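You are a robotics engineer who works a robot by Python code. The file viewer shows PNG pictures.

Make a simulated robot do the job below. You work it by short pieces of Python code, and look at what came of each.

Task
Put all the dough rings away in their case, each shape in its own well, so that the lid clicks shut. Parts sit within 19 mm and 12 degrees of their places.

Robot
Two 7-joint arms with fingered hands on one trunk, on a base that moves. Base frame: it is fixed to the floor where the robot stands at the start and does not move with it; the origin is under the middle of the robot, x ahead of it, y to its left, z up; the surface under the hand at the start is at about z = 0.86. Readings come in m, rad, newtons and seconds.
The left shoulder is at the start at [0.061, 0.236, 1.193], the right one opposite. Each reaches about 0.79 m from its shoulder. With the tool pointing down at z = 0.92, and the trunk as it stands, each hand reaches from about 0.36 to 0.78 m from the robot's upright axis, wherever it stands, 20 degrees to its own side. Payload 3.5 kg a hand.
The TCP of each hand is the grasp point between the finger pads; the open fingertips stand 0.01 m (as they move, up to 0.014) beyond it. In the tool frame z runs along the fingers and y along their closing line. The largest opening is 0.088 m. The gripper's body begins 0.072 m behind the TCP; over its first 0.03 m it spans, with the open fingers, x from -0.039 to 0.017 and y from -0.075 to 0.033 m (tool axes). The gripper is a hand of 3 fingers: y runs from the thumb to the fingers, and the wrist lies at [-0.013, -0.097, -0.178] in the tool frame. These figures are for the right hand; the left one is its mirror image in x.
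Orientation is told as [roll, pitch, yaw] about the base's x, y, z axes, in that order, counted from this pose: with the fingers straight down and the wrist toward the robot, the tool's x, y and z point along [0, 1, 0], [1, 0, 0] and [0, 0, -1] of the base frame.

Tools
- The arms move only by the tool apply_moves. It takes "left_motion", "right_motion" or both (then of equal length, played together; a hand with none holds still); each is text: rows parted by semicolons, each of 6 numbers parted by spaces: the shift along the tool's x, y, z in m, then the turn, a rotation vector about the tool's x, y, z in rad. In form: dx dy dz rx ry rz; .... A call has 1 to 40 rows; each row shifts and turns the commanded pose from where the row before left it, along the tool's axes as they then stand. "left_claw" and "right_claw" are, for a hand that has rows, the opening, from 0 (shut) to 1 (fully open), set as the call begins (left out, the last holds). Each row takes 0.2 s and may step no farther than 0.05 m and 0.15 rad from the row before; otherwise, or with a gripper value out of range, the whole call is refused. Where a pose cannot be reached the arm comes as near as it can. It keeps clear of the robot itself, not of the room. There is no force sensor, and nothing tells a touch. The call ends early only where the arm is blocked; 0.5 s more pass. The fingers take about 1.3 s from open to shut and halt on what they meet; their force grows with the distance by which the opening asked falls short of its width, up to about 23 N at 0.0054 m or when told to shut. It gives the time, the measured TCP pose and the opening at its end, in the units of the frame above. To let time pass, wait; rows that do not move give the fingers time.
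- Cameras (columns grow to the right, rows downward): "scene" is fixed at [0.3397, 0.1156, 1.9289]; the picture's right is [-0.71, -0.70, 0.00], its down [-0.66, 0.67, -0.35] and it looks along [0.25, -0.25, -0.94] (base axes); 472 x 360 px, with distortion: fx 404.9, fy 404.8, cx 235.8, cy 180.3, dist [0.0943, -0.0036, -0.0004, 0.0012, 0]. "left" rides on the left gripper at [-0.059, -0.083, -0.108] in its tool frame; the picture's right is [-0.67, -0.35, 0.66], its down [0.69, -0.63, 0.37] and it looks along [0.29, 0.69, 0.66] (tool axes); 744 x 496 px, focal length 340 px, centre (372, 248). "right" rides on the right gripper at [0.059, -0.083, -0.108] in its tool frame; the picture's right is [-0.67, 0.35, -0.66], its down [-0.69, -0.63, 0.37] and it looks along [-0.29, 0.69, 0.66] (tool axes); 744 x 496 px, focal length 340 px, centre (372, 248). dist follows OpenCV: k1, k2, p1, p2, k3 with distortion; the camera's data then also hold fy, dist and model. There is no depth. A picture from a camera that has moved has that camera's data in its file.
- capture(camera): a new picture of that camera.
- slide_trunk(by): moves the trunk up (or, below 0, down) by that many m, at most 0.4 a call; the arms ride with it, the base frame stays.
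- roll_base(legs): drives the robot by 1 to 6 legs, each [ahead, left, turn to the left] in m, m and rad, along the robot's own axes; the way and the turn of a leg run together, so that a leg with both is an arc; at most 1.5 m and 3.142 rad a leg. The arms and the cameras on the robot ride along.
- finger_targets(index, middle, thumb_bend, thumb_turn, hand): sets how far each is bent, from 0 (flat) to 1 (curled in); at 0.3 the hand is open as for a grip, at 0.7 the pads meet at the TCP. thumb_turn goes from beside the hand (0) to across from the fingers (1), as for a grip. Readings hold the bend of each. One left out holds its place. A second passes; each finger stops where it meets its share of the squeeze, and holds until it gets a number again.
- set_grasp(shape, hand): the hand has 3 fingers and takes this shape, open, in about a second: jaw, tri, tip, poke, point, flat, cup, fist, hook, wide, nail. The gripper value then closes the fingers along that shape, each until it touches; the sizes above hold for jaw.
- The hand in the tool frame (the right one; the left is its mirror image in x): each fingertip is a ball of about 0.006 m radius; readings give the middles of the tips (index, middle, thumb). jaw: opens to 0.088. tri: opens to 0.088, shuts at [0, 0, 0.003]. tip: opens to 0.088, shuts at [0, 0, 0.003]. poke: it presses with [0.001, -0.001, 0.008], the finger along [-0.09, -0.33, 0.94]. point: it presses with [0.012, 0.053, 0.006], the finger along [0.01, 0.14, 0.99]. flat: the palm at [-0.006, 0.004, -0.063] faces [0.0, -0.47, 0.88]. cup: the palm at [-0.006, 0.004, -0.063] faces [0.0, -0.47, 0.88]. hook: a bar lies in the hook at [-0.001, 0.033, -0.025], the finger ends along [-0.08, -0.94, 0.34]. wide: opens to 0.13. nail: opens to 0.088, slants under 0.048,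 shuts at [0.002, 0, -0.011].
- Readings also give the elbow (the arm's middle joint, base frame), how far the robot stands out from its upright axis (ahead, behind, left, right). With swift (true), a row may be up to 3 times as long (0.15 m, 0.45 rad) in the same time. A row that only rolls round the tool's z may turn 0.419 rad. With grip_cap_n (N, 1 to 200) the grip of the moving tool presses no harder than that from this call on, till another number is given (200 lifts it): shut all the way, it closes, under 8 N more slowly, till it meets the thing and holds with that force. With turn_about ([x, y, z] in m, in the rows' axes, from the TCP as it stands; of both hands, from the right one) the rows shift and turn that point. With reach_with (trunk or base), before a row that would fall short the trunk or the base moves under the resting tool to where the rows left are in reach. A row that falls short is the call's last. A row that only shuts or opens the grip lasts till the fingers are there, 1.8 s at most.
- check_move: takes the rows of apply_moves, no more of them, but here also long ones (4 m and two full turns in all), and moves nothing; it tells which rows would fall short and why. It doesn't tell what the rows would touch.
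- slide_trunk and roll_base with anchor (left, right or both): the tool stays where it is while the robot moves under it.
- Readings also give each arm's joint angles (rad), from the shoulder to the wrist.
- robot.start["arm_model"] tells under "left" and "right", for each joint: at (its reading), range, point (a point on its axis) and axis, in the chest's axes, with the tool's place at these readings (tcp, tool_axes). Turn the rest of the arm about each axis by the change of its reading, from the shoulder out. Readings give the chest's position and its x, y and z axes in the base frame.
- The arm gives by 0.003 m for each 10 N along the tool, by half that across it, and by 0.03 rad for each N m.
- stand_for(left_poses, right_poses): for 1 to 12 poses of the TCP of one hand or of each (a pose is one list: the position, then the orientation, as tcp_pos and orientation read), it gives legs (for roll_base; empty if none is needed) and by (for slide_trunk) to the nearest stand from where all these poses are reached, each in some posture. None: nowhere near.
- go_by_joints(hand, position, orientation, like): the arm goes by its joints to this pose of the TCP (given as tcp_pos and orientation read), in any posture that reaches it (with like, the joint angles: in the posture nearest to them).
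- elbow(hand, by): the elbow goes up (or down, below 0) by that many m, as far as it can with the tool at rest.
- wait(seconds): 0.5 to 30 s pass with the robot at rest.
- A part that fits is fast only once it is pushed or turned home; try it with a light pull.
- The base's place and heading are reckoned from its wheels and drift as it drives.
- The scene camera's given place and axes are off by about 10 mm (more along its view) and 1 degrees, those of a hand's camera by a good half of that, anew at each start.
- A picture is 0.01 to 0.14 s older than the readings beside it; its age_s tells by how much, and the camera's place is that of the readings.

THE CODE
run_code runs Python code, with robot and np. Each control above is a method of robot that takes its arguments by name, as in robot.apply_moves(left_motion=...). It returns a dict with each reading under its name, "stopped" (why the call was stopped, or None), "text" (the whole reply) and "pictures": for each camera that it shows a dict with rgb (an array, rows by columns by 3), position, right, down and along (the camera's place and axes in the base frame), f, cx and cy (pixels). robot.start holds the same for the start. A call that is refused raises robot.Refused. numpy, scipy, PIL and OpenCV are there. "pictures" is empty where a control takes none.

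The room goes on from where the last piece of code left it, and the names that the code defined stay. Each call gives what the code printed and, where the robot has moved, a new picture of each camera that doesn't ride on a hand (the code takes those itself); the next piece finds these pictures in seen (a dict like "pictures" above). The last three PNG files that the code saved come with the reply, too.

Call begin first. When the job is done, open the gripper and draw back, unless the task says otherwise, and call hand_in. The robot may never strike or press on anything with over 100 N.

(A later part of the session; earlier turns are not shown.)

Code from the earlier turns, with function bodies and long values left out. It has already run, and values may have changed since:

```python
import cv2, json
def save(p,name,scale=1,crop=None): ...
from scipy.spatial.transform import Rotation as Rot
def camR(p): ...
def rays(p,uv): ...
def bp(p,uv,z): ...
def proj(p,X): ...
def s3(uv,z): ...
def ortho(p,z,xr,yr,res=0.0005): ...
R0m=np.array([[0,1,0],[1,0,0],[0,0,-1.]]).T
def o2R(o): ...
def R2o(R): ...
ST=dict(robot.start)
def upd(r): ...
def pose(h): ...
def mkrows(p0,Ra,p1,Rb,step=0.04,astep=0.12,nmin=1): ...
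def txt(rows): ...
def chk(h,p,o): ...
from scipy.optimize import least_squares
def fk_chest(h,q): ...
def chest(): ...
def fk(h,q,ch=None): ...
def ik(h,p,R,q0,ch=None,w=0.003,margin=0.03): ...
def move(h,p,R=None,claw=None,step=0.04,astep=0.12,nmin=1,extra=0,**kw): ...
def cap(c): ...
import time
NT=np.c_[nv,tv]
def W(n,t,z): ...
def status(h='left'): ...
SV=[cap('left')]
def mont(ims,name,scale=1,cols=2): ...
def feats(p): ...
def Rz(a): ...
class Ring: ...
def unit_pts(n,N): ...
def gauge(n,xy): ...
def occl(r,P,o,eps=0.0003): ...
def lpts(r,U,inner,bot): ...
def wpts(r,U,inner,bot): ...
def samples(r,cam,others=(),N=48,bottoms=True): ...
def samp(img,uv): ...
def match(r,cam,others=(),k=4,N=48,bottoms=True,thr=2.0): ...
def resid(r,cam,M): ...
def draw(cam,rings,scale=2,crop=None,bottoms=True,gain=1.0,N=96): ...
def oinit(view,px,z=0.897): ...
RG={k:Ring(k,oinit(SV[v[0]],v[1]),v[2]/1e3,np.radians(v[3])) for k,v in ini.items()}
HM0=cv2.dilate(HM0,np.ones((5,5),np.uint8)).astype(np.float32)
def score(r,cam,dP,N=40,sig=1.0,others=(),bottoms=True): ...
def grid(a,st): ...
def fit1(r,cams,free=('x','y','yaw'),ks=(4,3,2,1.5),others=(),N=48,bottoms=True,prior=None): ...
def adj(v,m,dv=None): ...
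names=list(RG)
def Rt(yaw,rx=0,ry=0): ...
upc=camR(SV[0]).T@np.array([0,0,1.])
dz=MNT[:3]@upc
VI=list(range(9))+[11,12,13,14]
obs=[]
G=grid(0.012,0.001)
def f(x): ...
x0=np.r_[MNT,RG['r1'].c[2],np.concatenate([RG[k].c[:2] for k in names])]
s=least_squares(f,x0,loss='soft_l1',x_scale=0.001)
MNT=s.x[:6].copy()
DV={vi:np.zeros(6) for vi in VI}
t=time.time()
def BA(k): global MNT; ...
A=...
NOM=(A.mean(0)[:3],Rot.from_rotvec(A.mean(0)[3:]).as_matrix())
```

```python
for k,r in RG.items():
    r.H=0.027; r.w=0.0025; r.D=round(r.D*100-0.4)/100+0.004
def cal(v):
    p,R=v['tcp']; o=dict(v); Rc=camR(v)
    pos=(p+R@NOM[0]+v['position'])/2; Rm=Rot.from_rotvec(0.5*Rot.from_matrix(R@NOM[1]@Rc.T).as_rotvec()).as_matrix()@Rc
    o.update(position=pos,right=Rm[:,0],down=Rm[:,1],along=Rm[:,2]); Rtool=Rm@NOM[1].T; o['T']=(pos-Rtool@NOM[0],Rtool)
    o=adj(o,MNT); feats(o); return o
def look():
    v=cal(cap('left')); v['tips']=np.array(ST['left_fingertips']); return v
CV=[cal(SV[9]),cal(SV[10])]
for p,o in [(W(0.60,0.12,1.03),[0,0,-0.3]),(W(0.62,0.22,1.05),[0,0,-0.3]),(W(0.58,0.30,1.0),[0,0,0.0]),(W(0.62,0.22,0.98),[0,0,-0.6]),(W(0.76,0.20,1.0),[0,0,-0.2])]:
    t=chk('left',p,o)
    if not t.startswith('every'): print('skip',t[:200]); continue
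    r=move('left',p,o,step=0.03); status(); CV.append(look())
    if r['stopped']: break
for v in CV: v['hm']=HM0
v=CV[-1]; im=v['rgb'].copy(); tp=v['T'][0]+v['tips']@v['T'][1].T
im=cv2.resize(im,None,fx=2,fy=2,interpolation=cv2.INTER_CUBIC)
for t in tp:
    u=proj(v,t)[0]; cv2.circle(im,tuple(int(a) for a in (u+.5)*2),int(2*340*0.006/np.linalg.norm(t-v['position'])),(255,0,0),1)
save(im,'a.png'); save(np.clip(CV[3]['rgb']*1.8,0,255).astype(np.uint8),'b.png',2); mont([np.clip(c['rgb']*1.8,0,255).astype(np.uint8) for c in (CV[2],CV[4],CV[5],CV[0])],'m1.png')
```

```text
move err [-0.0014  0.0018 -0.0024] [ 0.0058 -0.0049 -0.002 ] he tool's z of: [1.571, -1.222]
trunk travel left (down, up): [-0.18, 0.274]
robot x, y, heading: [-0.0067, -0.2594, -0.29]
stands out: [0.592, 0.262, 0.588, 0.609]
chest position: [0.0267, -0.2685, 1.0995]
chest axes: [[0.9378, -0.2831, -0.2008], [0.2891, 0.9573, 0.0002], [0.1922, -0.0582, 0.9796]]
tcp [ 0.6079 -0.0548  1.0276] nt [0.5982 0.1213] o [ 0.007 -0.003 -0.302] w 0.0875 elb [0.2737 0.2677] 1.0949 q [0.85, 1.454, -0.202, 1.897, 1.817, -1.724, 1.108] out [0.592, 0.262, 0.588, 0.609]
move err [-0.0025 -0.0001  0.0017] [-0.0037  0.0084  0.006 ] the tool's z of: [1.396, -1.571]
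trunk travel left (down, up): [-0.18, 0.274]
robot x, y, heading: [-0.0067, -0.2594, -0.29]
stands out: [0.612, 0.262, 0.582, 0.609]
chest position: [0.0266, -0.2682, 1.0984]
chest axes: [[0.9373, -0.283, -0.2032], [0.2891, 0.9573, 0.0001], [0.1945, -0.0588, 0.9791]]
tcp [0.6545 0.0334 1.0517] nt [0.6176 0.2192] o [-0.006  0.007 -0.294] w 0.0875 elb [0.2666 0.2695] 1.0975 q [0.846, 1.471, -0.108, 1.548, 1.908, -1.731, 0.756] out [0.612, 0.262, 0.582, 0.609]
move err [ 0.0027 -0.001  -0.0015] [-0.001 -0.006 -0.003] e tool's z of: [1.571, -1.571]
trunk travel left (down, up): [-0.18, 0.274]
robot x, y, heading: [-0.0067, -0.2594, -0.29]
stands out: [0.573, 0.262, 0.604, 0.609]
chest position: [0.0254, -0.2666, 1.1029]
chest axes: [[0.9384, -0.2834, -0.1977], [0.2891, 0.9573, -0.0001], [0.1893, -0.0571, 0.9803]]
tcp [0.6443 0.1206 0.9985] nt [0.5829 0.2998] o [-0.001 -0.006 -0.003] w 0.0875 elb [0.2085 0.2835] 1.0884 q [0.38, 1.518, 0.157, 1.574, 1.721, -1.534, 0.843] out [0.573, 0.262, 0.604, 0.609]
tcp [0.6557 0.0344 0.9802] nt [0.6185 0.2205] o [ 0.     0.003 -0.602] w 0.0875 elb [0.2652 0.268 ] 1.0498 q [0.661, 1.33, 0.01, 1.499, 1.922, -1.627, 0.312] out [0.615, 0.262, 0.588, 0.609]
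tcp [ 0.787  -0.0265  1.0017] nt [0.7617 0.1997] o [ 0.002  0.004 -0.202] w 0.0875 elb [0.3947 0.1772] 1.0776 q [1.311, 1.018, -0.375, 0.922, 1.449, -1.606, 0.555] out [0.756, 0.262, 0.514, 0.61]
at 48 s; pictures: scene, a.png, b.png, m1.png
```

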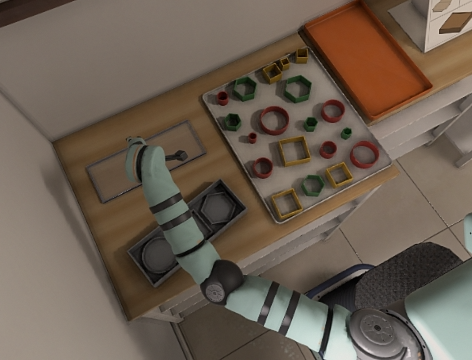

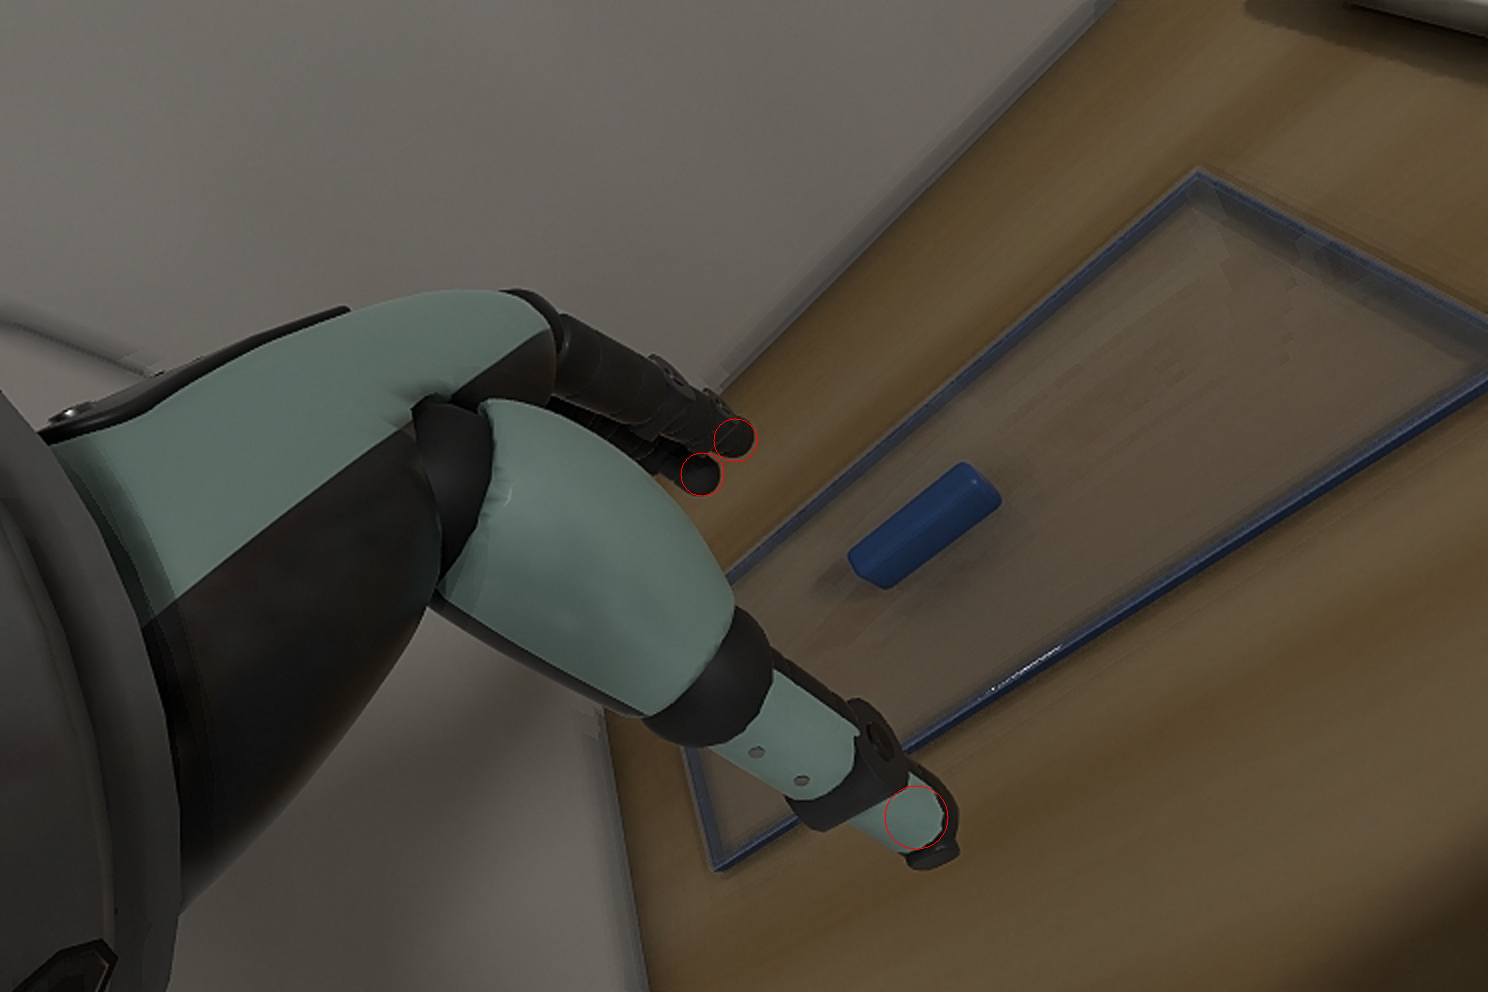

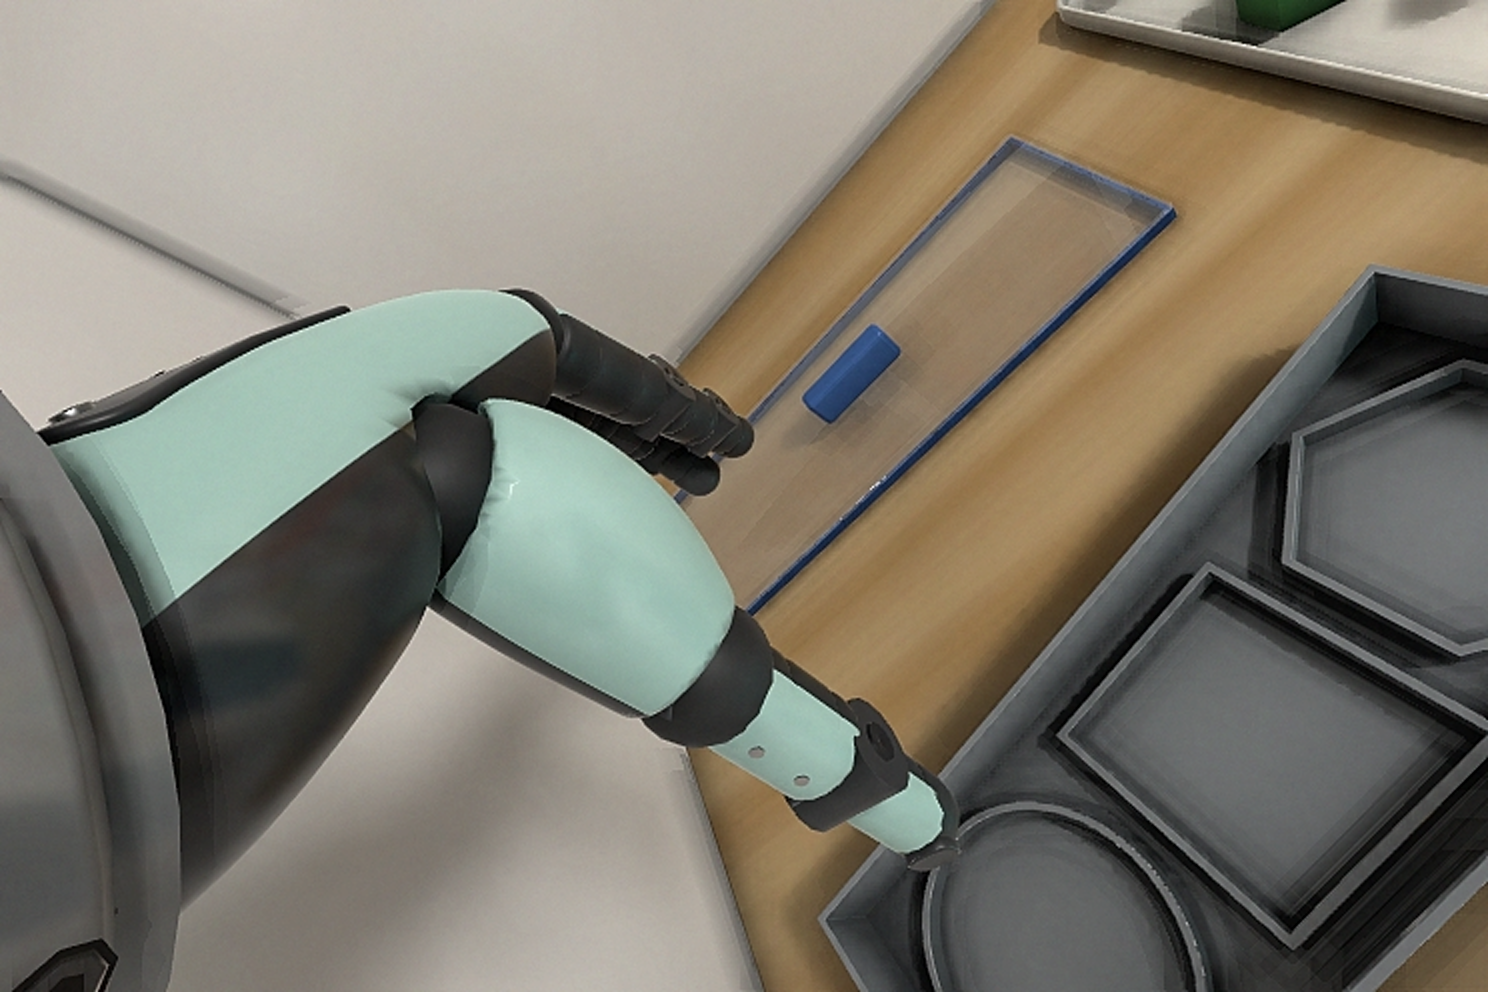

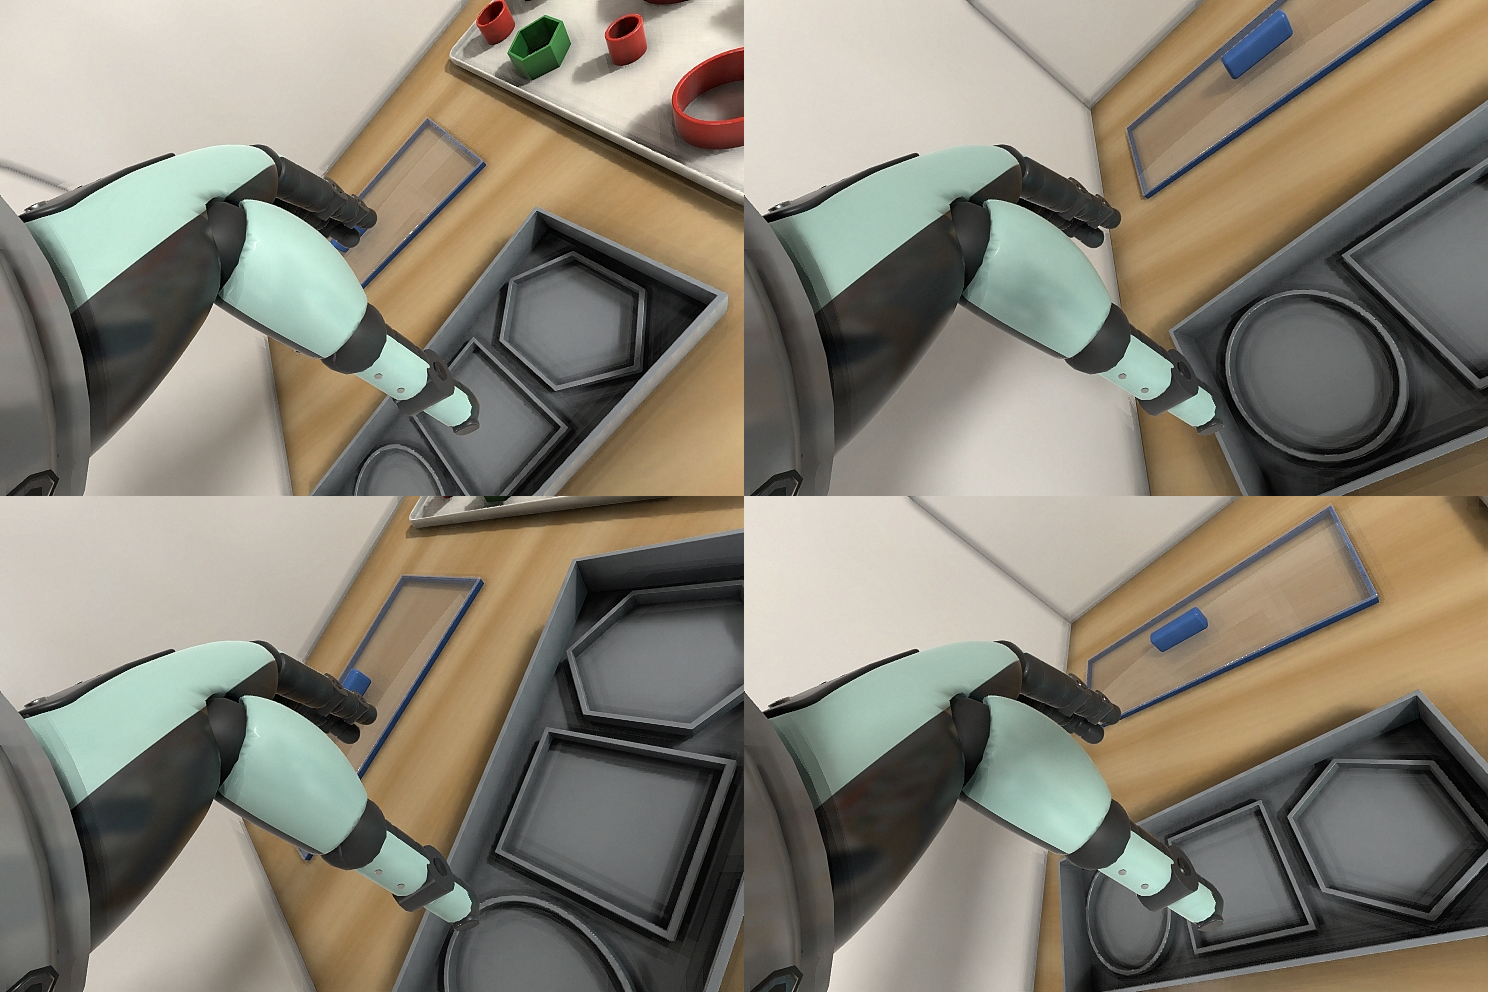

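```python
def tri(*obs):
    A=np.zeros((3,3)); b=np.zeros(3)
    for v,u in obs:
        d=rays(v,u)[0]; d/=np.linalg.norm(d); M=np.eye(3)-np.outer(d,d); A+=M; b+=M@v['position']
    X=np.linalg.solve(A,b); return X
FR=tri((CV[3],(684,133)),(CV[2],(537,208)),(CV[5],(575,65)),(CV[0],(672,193))); print('far right',FR)
FL=tri((CV[3],(409.5,458.5)),(CV[4],(427,330))); print('far left',FL, bp(CV[4],(427,330),FR[2]))
NR=bp(CV[2],(727,295),FR[2])[0]; print('near right',NR)
SQ=tri((CV[3],(604.5,281)),(CV[2],(474,338)),(CV[5],(546,231)),(CV[0],(516,304))); print('sq',SQ)
sqc=bp(CV[5],[(546,231),(495,358),(675,448),(740,265)],SQ[2]); print(sqc)
hx=bp(CV[2],[(509,280),(573,251),(645,288),(642,372),(558,391),(497,339)],SQ[2]); print(hx)
cc=bp(CV[4],[(481,365),(663,395),(560,289),(575,462)],SQ[2]); print(cc)
WL={'y':Ring('Wy',sqc.mean(0),0.088,-0.08,0.008,0.003,4,'k'),'g':Ring('Wg',hx.mean(0),0.088,-0.08+np.pi/2,0.008,0.003,6,'k'),'r':Ring('Wr',cc.mean(0),0.098,0,0.008,0.003,0,'k')}
for k in WL:
    r=WL[k]; v=CV[{'y':5,'g':2,'r':4}[k]]; best=None
    for D in np.arange(0.084,0.104,0.001):
        q=r.copy(); q.D=D; G=grid(0.006,0.001); s_,n=score(q,v,G,bottoms=False); 
        if best is None or s_.max()>best[0]: q.c+=G[s_.argmax()]; best=(s_.max(),q)
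    WL[k]=fit1(best[1],CV[:6],('x','y','z','yaw','D','w'),ks=(4,3,2,2),bottoms=False); print(WL[k],WL[k].rms,WL[k].n_)
mont([draw(c,list(WL.values()),1.5,(300,100,744,496),False,1.8,40) for c in (CV[2],CV[3],CV[4],CV[5])],'m1.png')
```

```text
far right [ 0.6517 -0.1489  0.8971]
far left [0.6737 0.1532 0.9076] [[0.6792 0.1571 0.8971]]
near right [ 0.5373 -0.1384  0.8971]
sq [ 0.645  -0.0393  0.8784]
[[ 0.6453 -0.0394  0.8784]
 [ 0.6523  0.0455  0.8784]
 [ 0.5683  0.0523  0.8784]
 [ 0.5607 -0.0322  0.8784]]
[[ 0.6469 -0.0922  0.8784]
 [ 0.619  -0.1328  0.8784]
 [ 0.5711 -0.129   0.8784]
 [ 0.549  -0.0841  0.8784]
 [ 0.5771 -0.0458  0.8784]
 [ 0.6285 -0.049   0.8784]]
[[0.6437 0.1432 0.8784]
 [0.5805 0.0742 0.8784]
 [0.6511 0.0725 0.8784]
 [0.5759 0.1291 0.8784]]
Wy c=[0.6073 0.0059 0.88  ] yaw=-5.1 D=84.1 H=8.0 w=2.97 tilt=[0. 0.] 0.6619747588181085 453
Wg c=[ 0.5991 -0.0895  0.8789] yaw=84.8 D=84.2 H=8.0 w=2.96 tilt=[0. 0.] 0.50180299021673 342
Wr c=[0.6163 0.1046 0.8798] yaw=0.0 D=93.1 H=8.0 w=2.83 tilt=[0. 0.] 0.5789204506349666 324
at 48 s; pictures: m1.png
```

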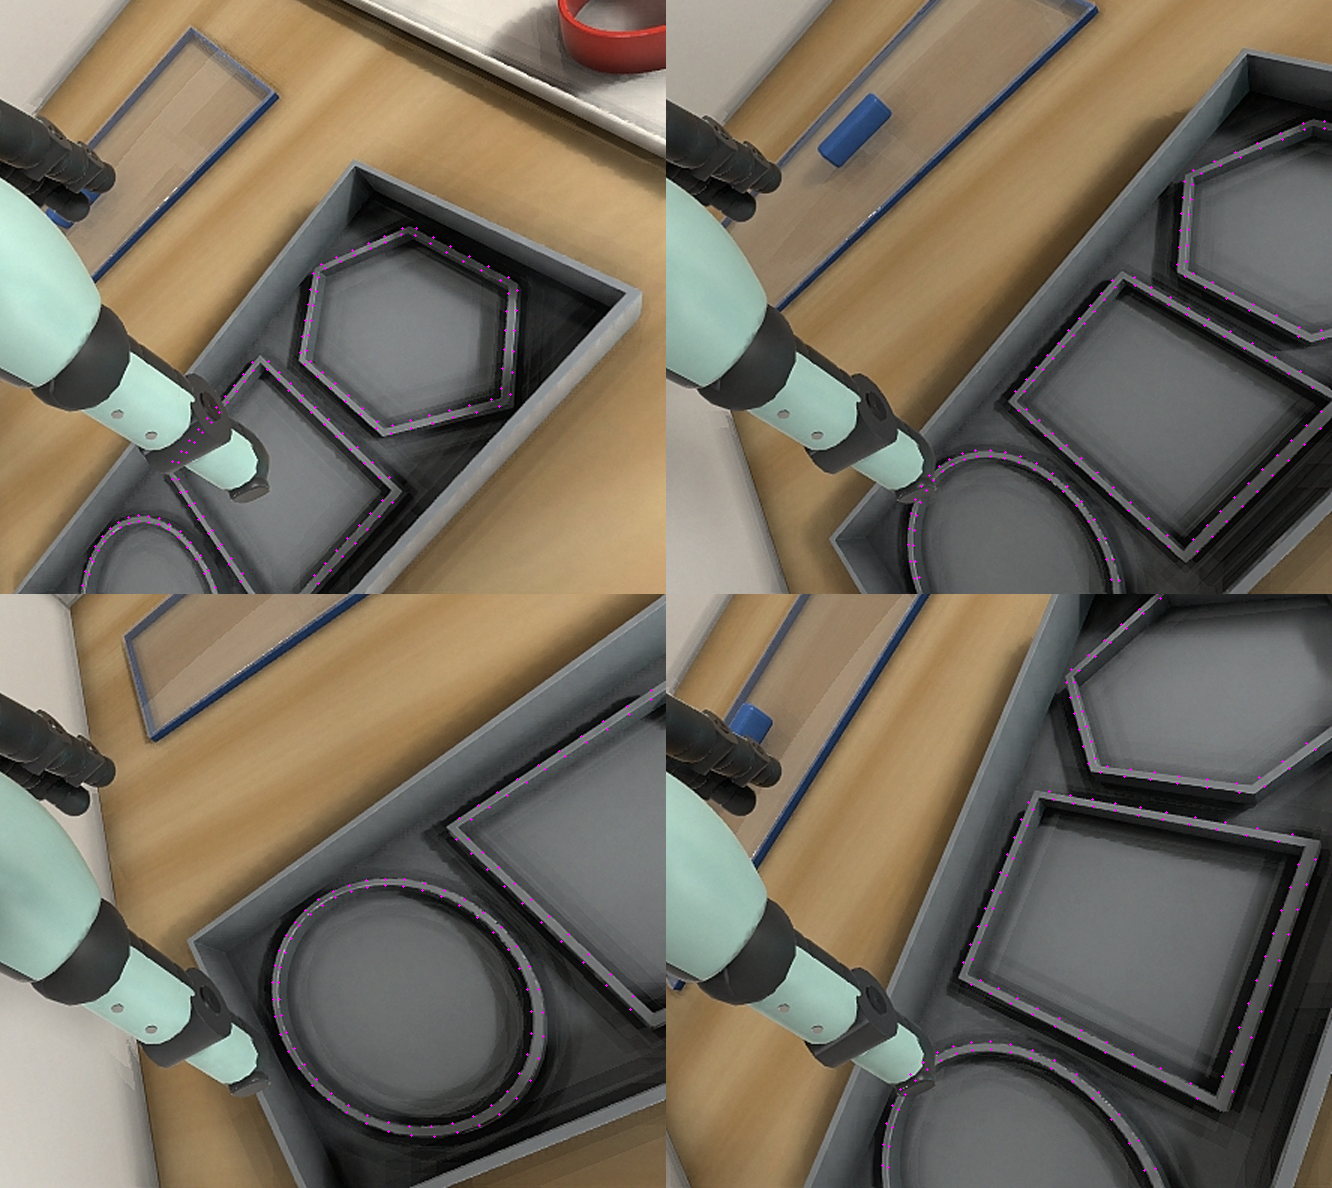

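```python
def grip(a,h='left',**kw):
    return upd(robot.apply_moves(**{h+'_motion':'0 0 0 0 0 0',h+'_claw':float(a)},**kw))
move('left',W(0.70,0.05,1.03),[0,0,-0.4],step=0.03)
TIP={}; HI=[]
for a in (1.0,0.85,0.7,0.55,0.4,0.27,0.15):
    grip(a); TIP[a]=np.array(ST['left_fingertips']); print(a,ST['left_width'],TIP[a].ravel()); 
    if a in(0.85,0.55,0.27,0.15): HI.append(cap('left'))
mont([np.clip(c['rgb']*1.5,0,255).astype(np.uint8) for c in HI],'m1.png')
S2=cap('scene'); save(S2,'scene.png',3,(250,180,472,360))
c0,C0=chest(); b0=np.array(ST['robot x, y, heading'][:2]+[0])
q0=np.array(ST['left_joint angles'])
for bn,bt in((0.14,-0.42),(0.16,-0.40)):
    ch=(c0-b0+W(bn,bt,0),C0); print(bn,bt)
    for k,r in list(sorted(RG.items()))+list(WL.items()):
        ok=[]
        for yaw in np.arange(-1.4,1.1,0.2):
            q,e=ik('left',r.c,o2R([0,0,yaw]),np.array([1.4,0.6,-0.6,1.5,1.5,-1.9,1.3]),ch)
            ok.append('#' if e<0.001 else '.')
        print(k,r.c@NT,''.join(ok))
```

```text
1.0 0.0875 [-0.0055  0.0489  0.0022  0.0082  0.0506  0.0032 -0.0003 -0.0504  0.0008]
0.85 0.0733 [-0.0051  0.0418  0.0042  0.0087  0.043   0.0031 -0.0002 -0.0411  0.003 ]
0.7 0.0625 [-0.0057  0.0366  0.0037  0.0087  0.0365  0.003  -0.0008 -0.0375  0.0029]
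0.55 0.0484 [-0.0056  0.0297  0.0029  0.0093  0.0303  0.0031  0.     -0.0313  0.0029]
0.4 0.0345 [-0.0057  0.0227  0.003   0.0103  0.0232  0.0036  0.     -0.0241  0.0017]
0.27 0.024 [-0.0053  0.0171  0.003   0.0098  0.0184  0.0032  0.     -0.0171  0.002 ]
0.15 0.0118 [-0.0059  0.0113  0.0035  0.0095  0.0125  0.0028 -0.0007 -0.01    0.0017]
0.14 -0.42
g1 [ 0.8138 -0.3007] #############
g2 [ 0.8917 -0.1619] ...########..
g3 [ 0.5292 -0.173 ] ###..........
g4 [ 0.8105 -0.0741] #############
g5 [ 0.694  -0.2702] #############
g6 [ 0.6186 -0.344 ] ###########..
r1 [ 0.7555 -0.1842] #############
r2 [ 0.5378 -0.3495] #######..###.
r3 [ 0.6991 -0.3508] ############.
r4 [ 0.6415 -0.0789] #############
r5 [ 0.6002 -0.2696] #########.###
r6 [ 0.8957 -0.0866] .....#####...
r7 [ 0.7376 -0.0994] #############
y1 [ 0.6435 -0.1832] #############
y2 [ 0.5184 -0.0816] #####........
y3 [ 0.5202 -0.2523] ##...........
y4 [ 0.8987 -0.2609] ...######....
y5 [ 0.9093 -0.3733] .............
y6 [ 0.9099 -0.3114] .............
y [0.5803 0.1793] #############
g [0.5997 0.0856] #############
r [0.5607 0.2764] ...##########
0.16 -0.4
g1 [ 0.8138 -0.3007] #############
g2 [ 0.8917 -0.1619] ..##########.
g3 [ 0.5292 -0.173 ] ##...........
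g4 [ 0.8105 -0.0741] #############
g5 [ 0.694  -0.2702] ############.
g6 [ 0.6186 -0.344 ] ##########...
r1 [ 0.7555 -0.1842] #############
r2 [ 0.5378 -0.3495] #######..#...
r3 [ 0.6991 -0.3508] ###########..
r4 [ 0.6415 -0.0789] #############
r5 [ 0.6002 -0.2696] #########.###
r6 [ 0.8957 -0.0866] ...#########.
r7 [ 0.7376 -0.0994] #############
y1 [ 0.6435 -0.1832] ############.
y2 [ 0.5184 -0.0816] ####.........
y3 [ 0.5202 -0.2523] #............
y4 [ 0.8987 -0.2609] ..########...
y5 [ 0.9093 -0.3733] .............
y6 [ 0.9099 -0.3114] ...#####.....
y [0.5803 0.1793] #############
g [0.5997 0.0856] #############
r [0.5607 0.2764] .############
at 56 s; pictures: scene, m1.png, scene.png
```

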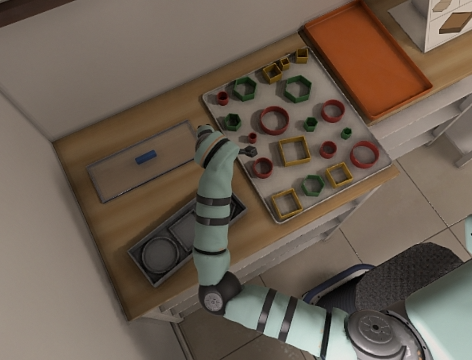

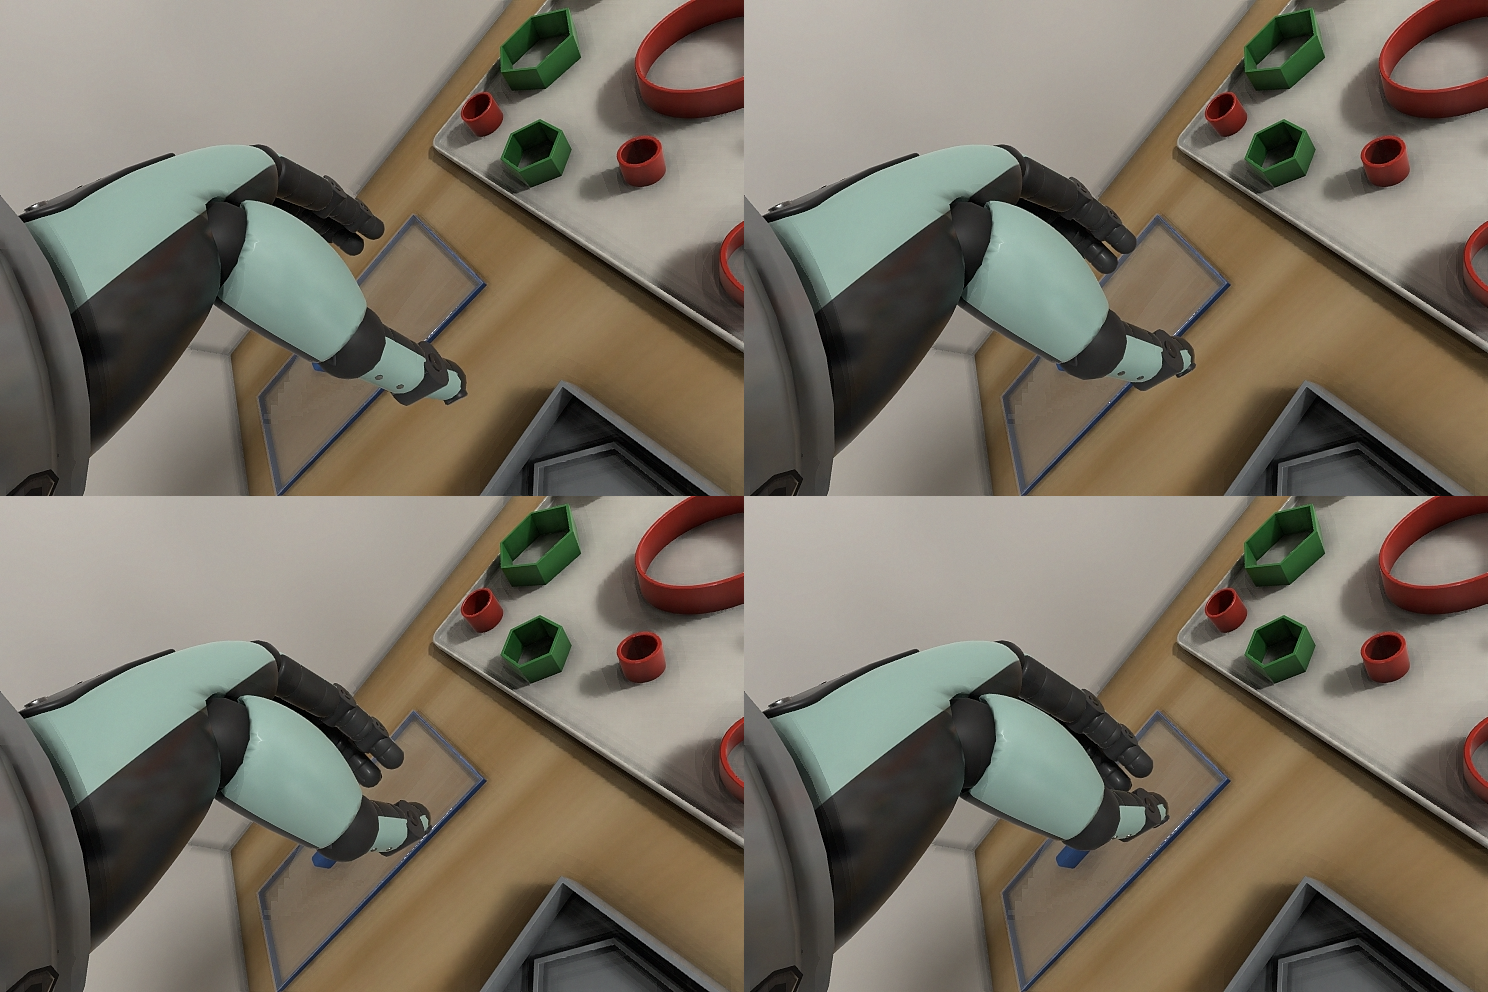

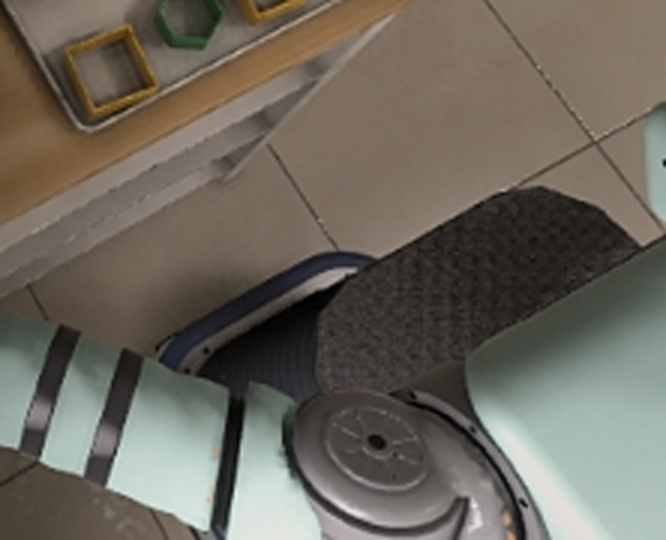

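```python
ZT=0.893
hmp2=np.array([(0,200),(30,212),(175,150),(250,143),(275,148),(300,168),(365,197),(385,220),(412,265),(440,310),(468,360),(480,405),(480,435),(455,438),(400,415),(355,378),(325,365),(218,305),(165,385),(92,460),(85,496),(0,496)],np.int32)
HM1=np.zeros((496,744),np.uint8); cv2.fillPoly(HM1,[hmp2],1); HM1=cv2.dilate(HM1,np.ones((7,7),np.uint8)).astype(np.float32)
def handmask(v):
    m=np.zeros((496,744),np.uint8)
    cv2.fillPoly(m,[np.array([(0,200),(30,212),(175,150),(250,143),(275,148),(310,175),(325,245),(370,300),(385,335),(370,365),(325,365),(218,305),(165,385),(92,460),(85,496),(0,496)],np.int32)],1)
    tp=v['T'][0]+v['tips']@v['T'][1].T; u=proj(v,tp); I=lambda a:tuple(int(round(x)) for x in a)
    cv2.line(m,(290,180),I(u[0]),1,30); cv2.line(m,(285,205),I(u[1]),1,28); cv2.line(m,(345,195),I(u[0]),1,26)
    f=(v['tips'][2,1]+0.05)/0.04; kn=np.array([425,388])*(1-f)+np.array([410,322])*f+np.array([10,0])*np.sin(np.pi*np.clip(f,0,1))
    cv2.line(m,(355,340),I(kn),1,50); cv2.line(m,I(kn),I(u[2]),1,44)
    return cv2.dilate(m,np.ones((3,3),np.uint8)).astype(np.float32)
def look():
    v=cal(cap('left')); v['tips']=np.array(ST['left_fingertips']); v['hm']=handmask(v); return v
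def est_pose():
    return pose('left')
def rel(dp,dR=None,about=None,step=0.01,astep=0.08,claw=None,nmin=1,extra=0,R_=None,**kw):
    p,R=pose('left'); R=R if R_ is None else R_
    dR=np.eye(3) if dR is None else dR; about=p if about is None else about
    p1=about+dR@(p-about)+np.array(dp,float)
    rows=mkrows(p,R,p1,dR@R,step,astep,nmin)+[np.zeros(6)]*extra
    a={'left_motion':txt(rows)}
    if claw is not None: a['left_claw']=float(claw)
    return upd(robot.apply_moves(**a,**kw))
def go(p,o,claw=None,step=0.035):
    p0,Ra=pose('left'); R=o2R(o) if np.ndim(o)==1 else o
    rows=mkrows(p0,Ra,np.array(p,float),R,step,0.12); t=robot.check_move(left_motion=txt(rows))['text']
    if not t.startswith('every'): raise Exception(t)
    a={'left_motion':txt(rows)}
    if claw is not None: a['left_claw']=float(claw)
    r=upd(robot.apply_moves(**a)); e=pose('left')[0]-p
    if r['stopped'] or np.linalg.norm(e)>0.006: raise Exception('go failed %s %s'%(e,r['text'][-400:]))
    return r
def locate(r,v,others=(),a=0.006,free=('x','y','yaw'),bottoms=True):
    G=grid(a,0.0007); s_,n=score(r,v,G,sig=1.0,others=others,bottoms=bottoms); q=r.copy(); q.c+=G[s_.argmax()]
    return fit1(q,[v],free,ks=(3,2,1.5),others=others,bottoms=bottoms)
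def wrap(a,per): return (a+per/2)%per-per/2
def gyaw(r,want): return want if r.n==0 else want+wrap(r.yaw-want,2*np.pi/r.n)
def gpos(r,psi,z): 
    R=o2R([0,0,psi]); p=r.c-R@np.array([0.001,0.0003,0]); p[2]=z; return p
def tray(): return [r for k,r in RG.items() if k not in PL]
PL={}
def view(v,rings,name='a.png',scale=3,crop=(300,150,640,480),gain=1.5,N=40):
    save(draw(v,rings,scale,crop,True,gain,N),name)
def hover(k,want,clr=0.016,h=0.04):
    global CUR,PSI,V
    CUR=k; r=RG[k]; PSI=gyaw(r,want); p0,_=pose('left')
    if p0[2]<0.95: go(np.r_[p0[:2],0.955],pose('left')[1])
    go(gpos(r,PSI,0.96),[0,0,PSI],claw=min(1,(r.D+clr)/0.0875))
    go(gpos(r,PSI,ZT+h),[0,0,PSI],step=0.02)
    V=look(); q=locate(r,V,tray()); print('moved by',(q.c-r.c)*1e3,q,'rms %.2f n %d'%(q.rms,q.n_)); RG[k]=q; PSI=gyaw(q,PSI); status()
hover('r7',-0.4); view(V,tray())
im=V['rgb'].copy(); im[...,2]=np.where(V['hm']>0,200,im[...,2]); save(im,'b.png',1.3)
```

```text
moved by [-2.5 -6.   0. ] r7 c=[ 0.6759 -0.3121  0.893 ] yaw=0.0 D=24.0 H=27.0 w=2.50 tilt=[ 0. -0.] rms 9.00 n 0
tcp [ 0.676  -0.306   0.9314] nt [ 0.7353 -0.0999] o [-0.005  0.    -0.401] w 0.0374 elb [0.4272 0.0994] 1.0175 q [1.269, 0.691, -0.63, 1.429, 1.285, -1.7, 1.152] out [0.722, 0.262, 0.426, 0.61]
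at 60 s; pictures: scene, a.png, b.png
```

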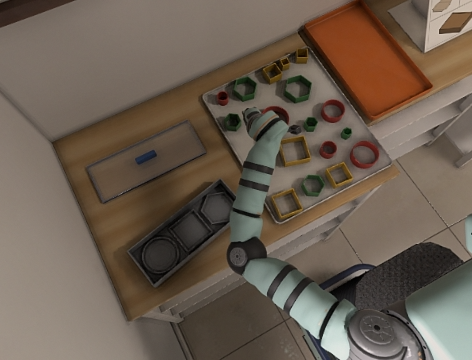

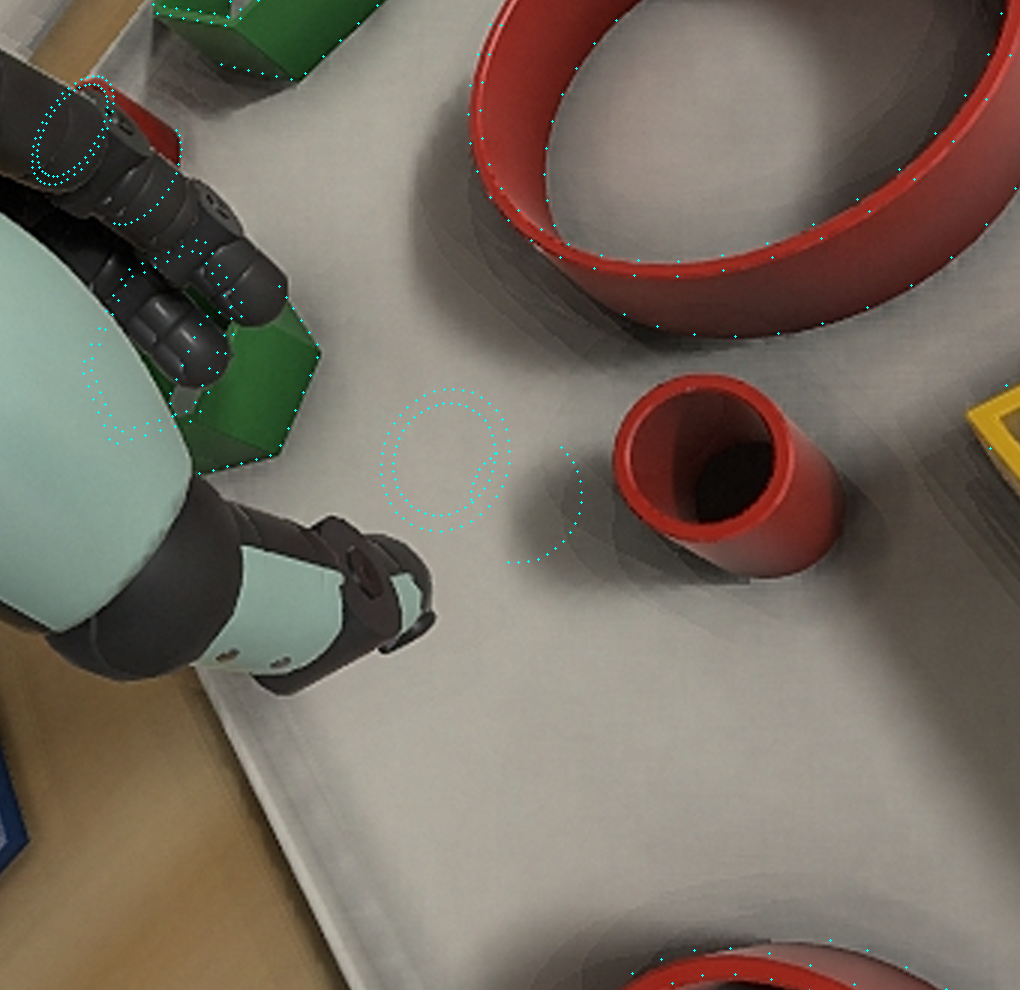

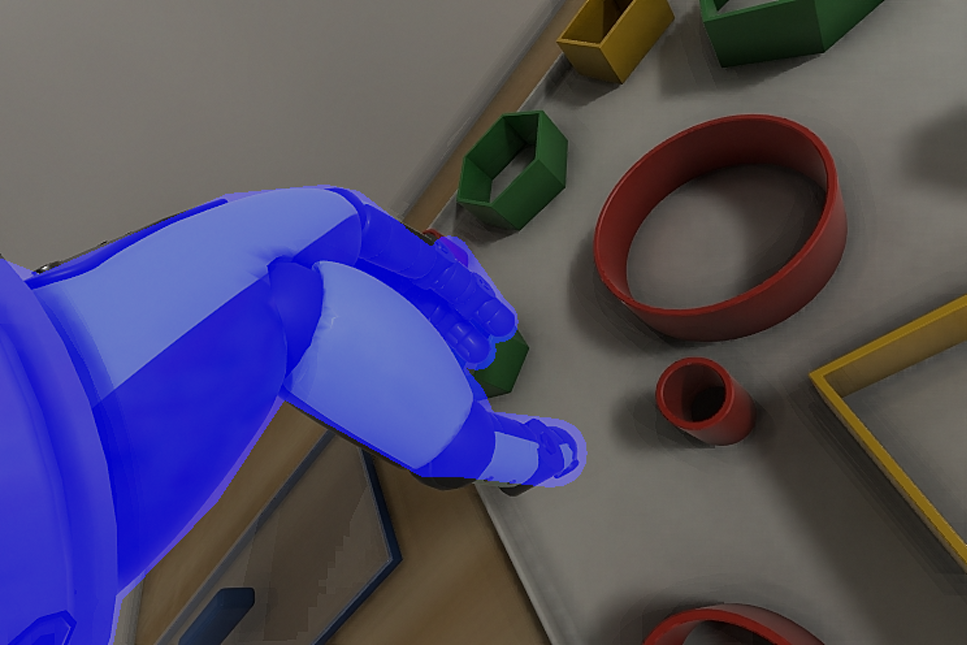

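```python
print(bp(V,(535,302.7),0.893))
q=RG['r7'].copy(); q.c=bp(V,(535,302.7),0.893)[0]; q=fit1(q,[V],('x','y','D','H'),ks=(8,6,4,3,2)); print(q,q.rms,q.n_)
q2=RG['r7'].copy(); q2.c=bp(V,(535,302.7),0.893)[0]; q2=fit1(q2,[V],('x','y','z'),ks=(8,6,4,3,2)); print(q2,q2.rms,q2.n_)
RG['r7'].c=np.array([0.6784,-0.3061,0.893])
for v in (cal(SV[14]),CV[2],cal(HI[0]),cal(HI[3])):
    q3=locate(RG['r7'],v); print(q3,q3.rms,q3.n_)
V2=look()
mont([draw(v,[RG['r7'],RG['r1'],RG['g4']],1,None,True,1.5,24) for v in (CV[2],cal(HI[3]),V,V2)],'m1.png')
print(V['T'][0],V['position'])
```

```text
[[ 0.6386 -0.3305  0.893 ]]
r7 c=[ 0.6398 -0.3306  0.893 ] yaw=0.0 D=24.0 H=26.8 w=2.50 tilt=[0. 0.] 0.2292233372714967 118
r7 c=[ 0.6399 -0.3306  0.8927] yaw=0.0 D=24.0 H=27.0 w=2.50 tilt=[0. 0.] 0.2213317873410742 118
r7 c=[ 0.6784 -0.306   0.893 ] yaw=0.0 D=24.0 H=27.0 w=2.50 tilt=[0. 0.] 0.27829316562784623 113
r7 c=[ 0.6777 -0.3052  0.893 ] yaw=0.0 D=24.0 H=27.0 w=2.50 tilt=[0. 0.] 0.43479587685488186 114
r7 c=[ 0.6781 -0.306   0.893 ] yaw=0.0 D=24.0 H=27.0 w=2.50 tilt=[0. 0.] 0.24037726667845866 117
r7 c=[ 0.6781 -0.306   0.893 ] yaw=0.0 D=24.0 H=27.0 w=2.50 tilt=[0. 0.] 0.2569449187397482 116
[ 0.6752 -0.3053  0.9311] [ 0.579  -0.3174  1.0391]
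at 60 s; pictures: m1.png
```

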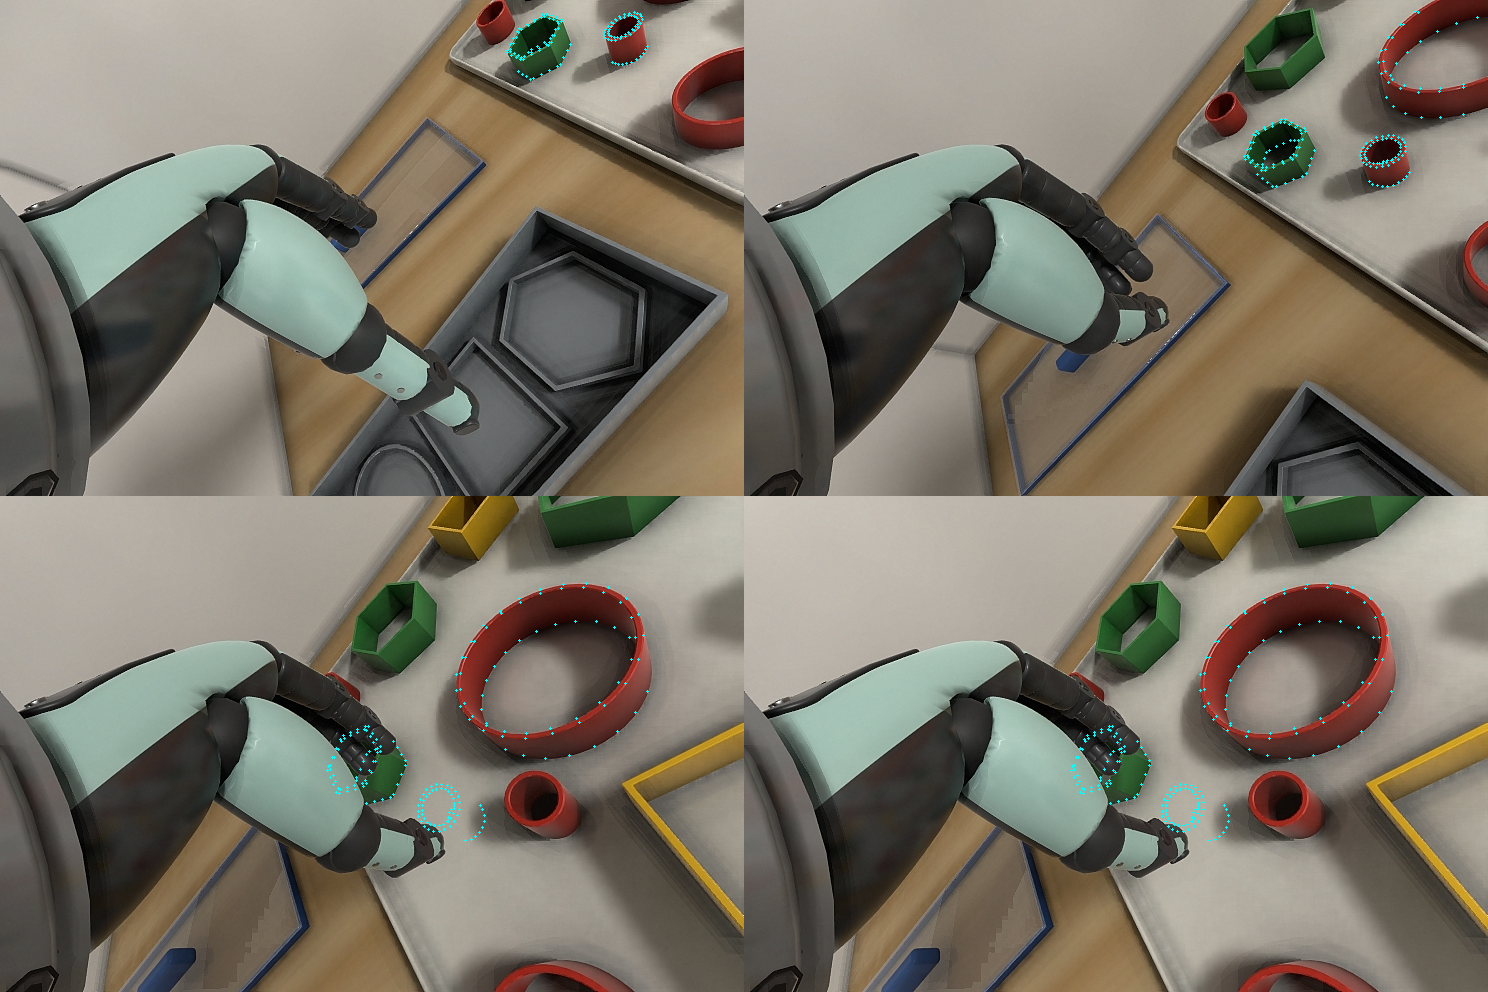

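```python
RG['r7'].c=np.array([0.6398,-0.3306,0.893])
def checkall(v,rings,tol=0.0025):
    out=[]
    for r in rings:
        uv=samples(r,v,rings)[3]
        if len(uv)==0: continue
        nvis=(samp(v['hm'],uv)<0.1).sum() if 'hm' in v else len(uv)
        if nvis<50: continue
        q=fit1(r,[v],('x','y','yaw'),ks=(3,2),others=rings); d=np.linalg.norm(q.c-r.c)
        if q.n_<0.5*nvis or d>tol or q.rms>0.6: out.append('%s? d=%.1f n=%d/%d rms=%.2f'%(r.name,d*1e3,q.n_,nvis,q.rms))
    return out
def hover(k,want,clr=0.016,h=0.035):
    global CUR,PSI,V
    CUR=k; r=RG[k]; PSI=gyaw(r,want); p0,_=pose('left')
    if p0[2]<0.95: go(np.r_[p0[:2],0.96],pose('left')[1])
    go(gpos(r,PSI,0.96),[0,0,PSI],claw=min(1,(r.D+clr)/0.0875))
    go(gpos(r,PSI,ZT+h),[0,0,PSI],step=0.02)
    V=look(); q=locate(r,V,tray()); print('moved by',(q.c-r.c)*1e3,q,'rms %.2f n %d'%(q.rms,q.n_),checkall(V,tray()))
    if q.n_<40 or q.rms>0.5: view(V,tray()); raise Exception('ring not found')
    RG[k]=q; PSI=gyaw(q,PSI); status()
def intool(r,v):
    p,R=v['T']; q=r.copy(); q.c=R.T@(r.c-p); q.R=R.T@r.R; return q
def inworld(q,v):
    p,R=v['T']; r=q.copy(); r.c=p+R@q.c; r.R=R@q.R; return r
def servo(pt,Rtg,v,**kw):
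    p,R=v['T']; return rel(pt-p,Rtg@R.T,R_=R,**kw)
def descend(depth=0.007):
    global V
    r=RG[CUR]; Rg=o2R([0,0,PSI])
    servo(gpos(r,PSI,ZT+0.016),Rg,V,step=0.012)
    V=look(); q=locate(r,V,tray(),a=0.003); 
    if q.n_<40 or q.rms>0.5: view(V,tray()); raise Exception('ring not found')
    e=gpos(q,PSI,0)-V['T'][0]; print('offset before descent',e[:2]*1e3,q.rms,q.n_)
    if np.linalg.norm(e[:2])>0.0025: raise Exception('off')
    RG[CUR]=q; servo(gpos(q,PSI,ZT-depth+0.003),Rg,V,step=0.008)
    V=look(); q=locate(q,V,tray(),a=0.003); RG[CUR]=q; print('in tool',intool(q,V).c*1e3,q.rms,q.n_)
hover('r7',-0.4); descend(); view(V,tray())
```

```text
moved by [ 0.5715 -0.8763  0.    ] r7 c=[ 0.6404 -0.3315  0.893 ] yaw=0.0 D=24.0 H=27.0 w=2.50 tilt=[0. 0.] rms 0.23 n 89 []
tcp [ 0.6389 -0.3323  0.9275] nt [ 0.7072 -0.1357] o [-0.005  0.001 -0.401] w 0.0374 elb [0.4297 0.0913] 1.0106 q [1.262, 0.663, -0.675, 1.548, 1.288, -1.787, 1.316] out [0.694, 0.262, 0.418, 0.61]
offset before descent [ 0.4568 -0.9362] 0.19716791003078032 89
in tool [ 0.6693  0.4797 -4.2737] 0.22167045134170413 71
at 64 s; pictures: scene, a.png
```

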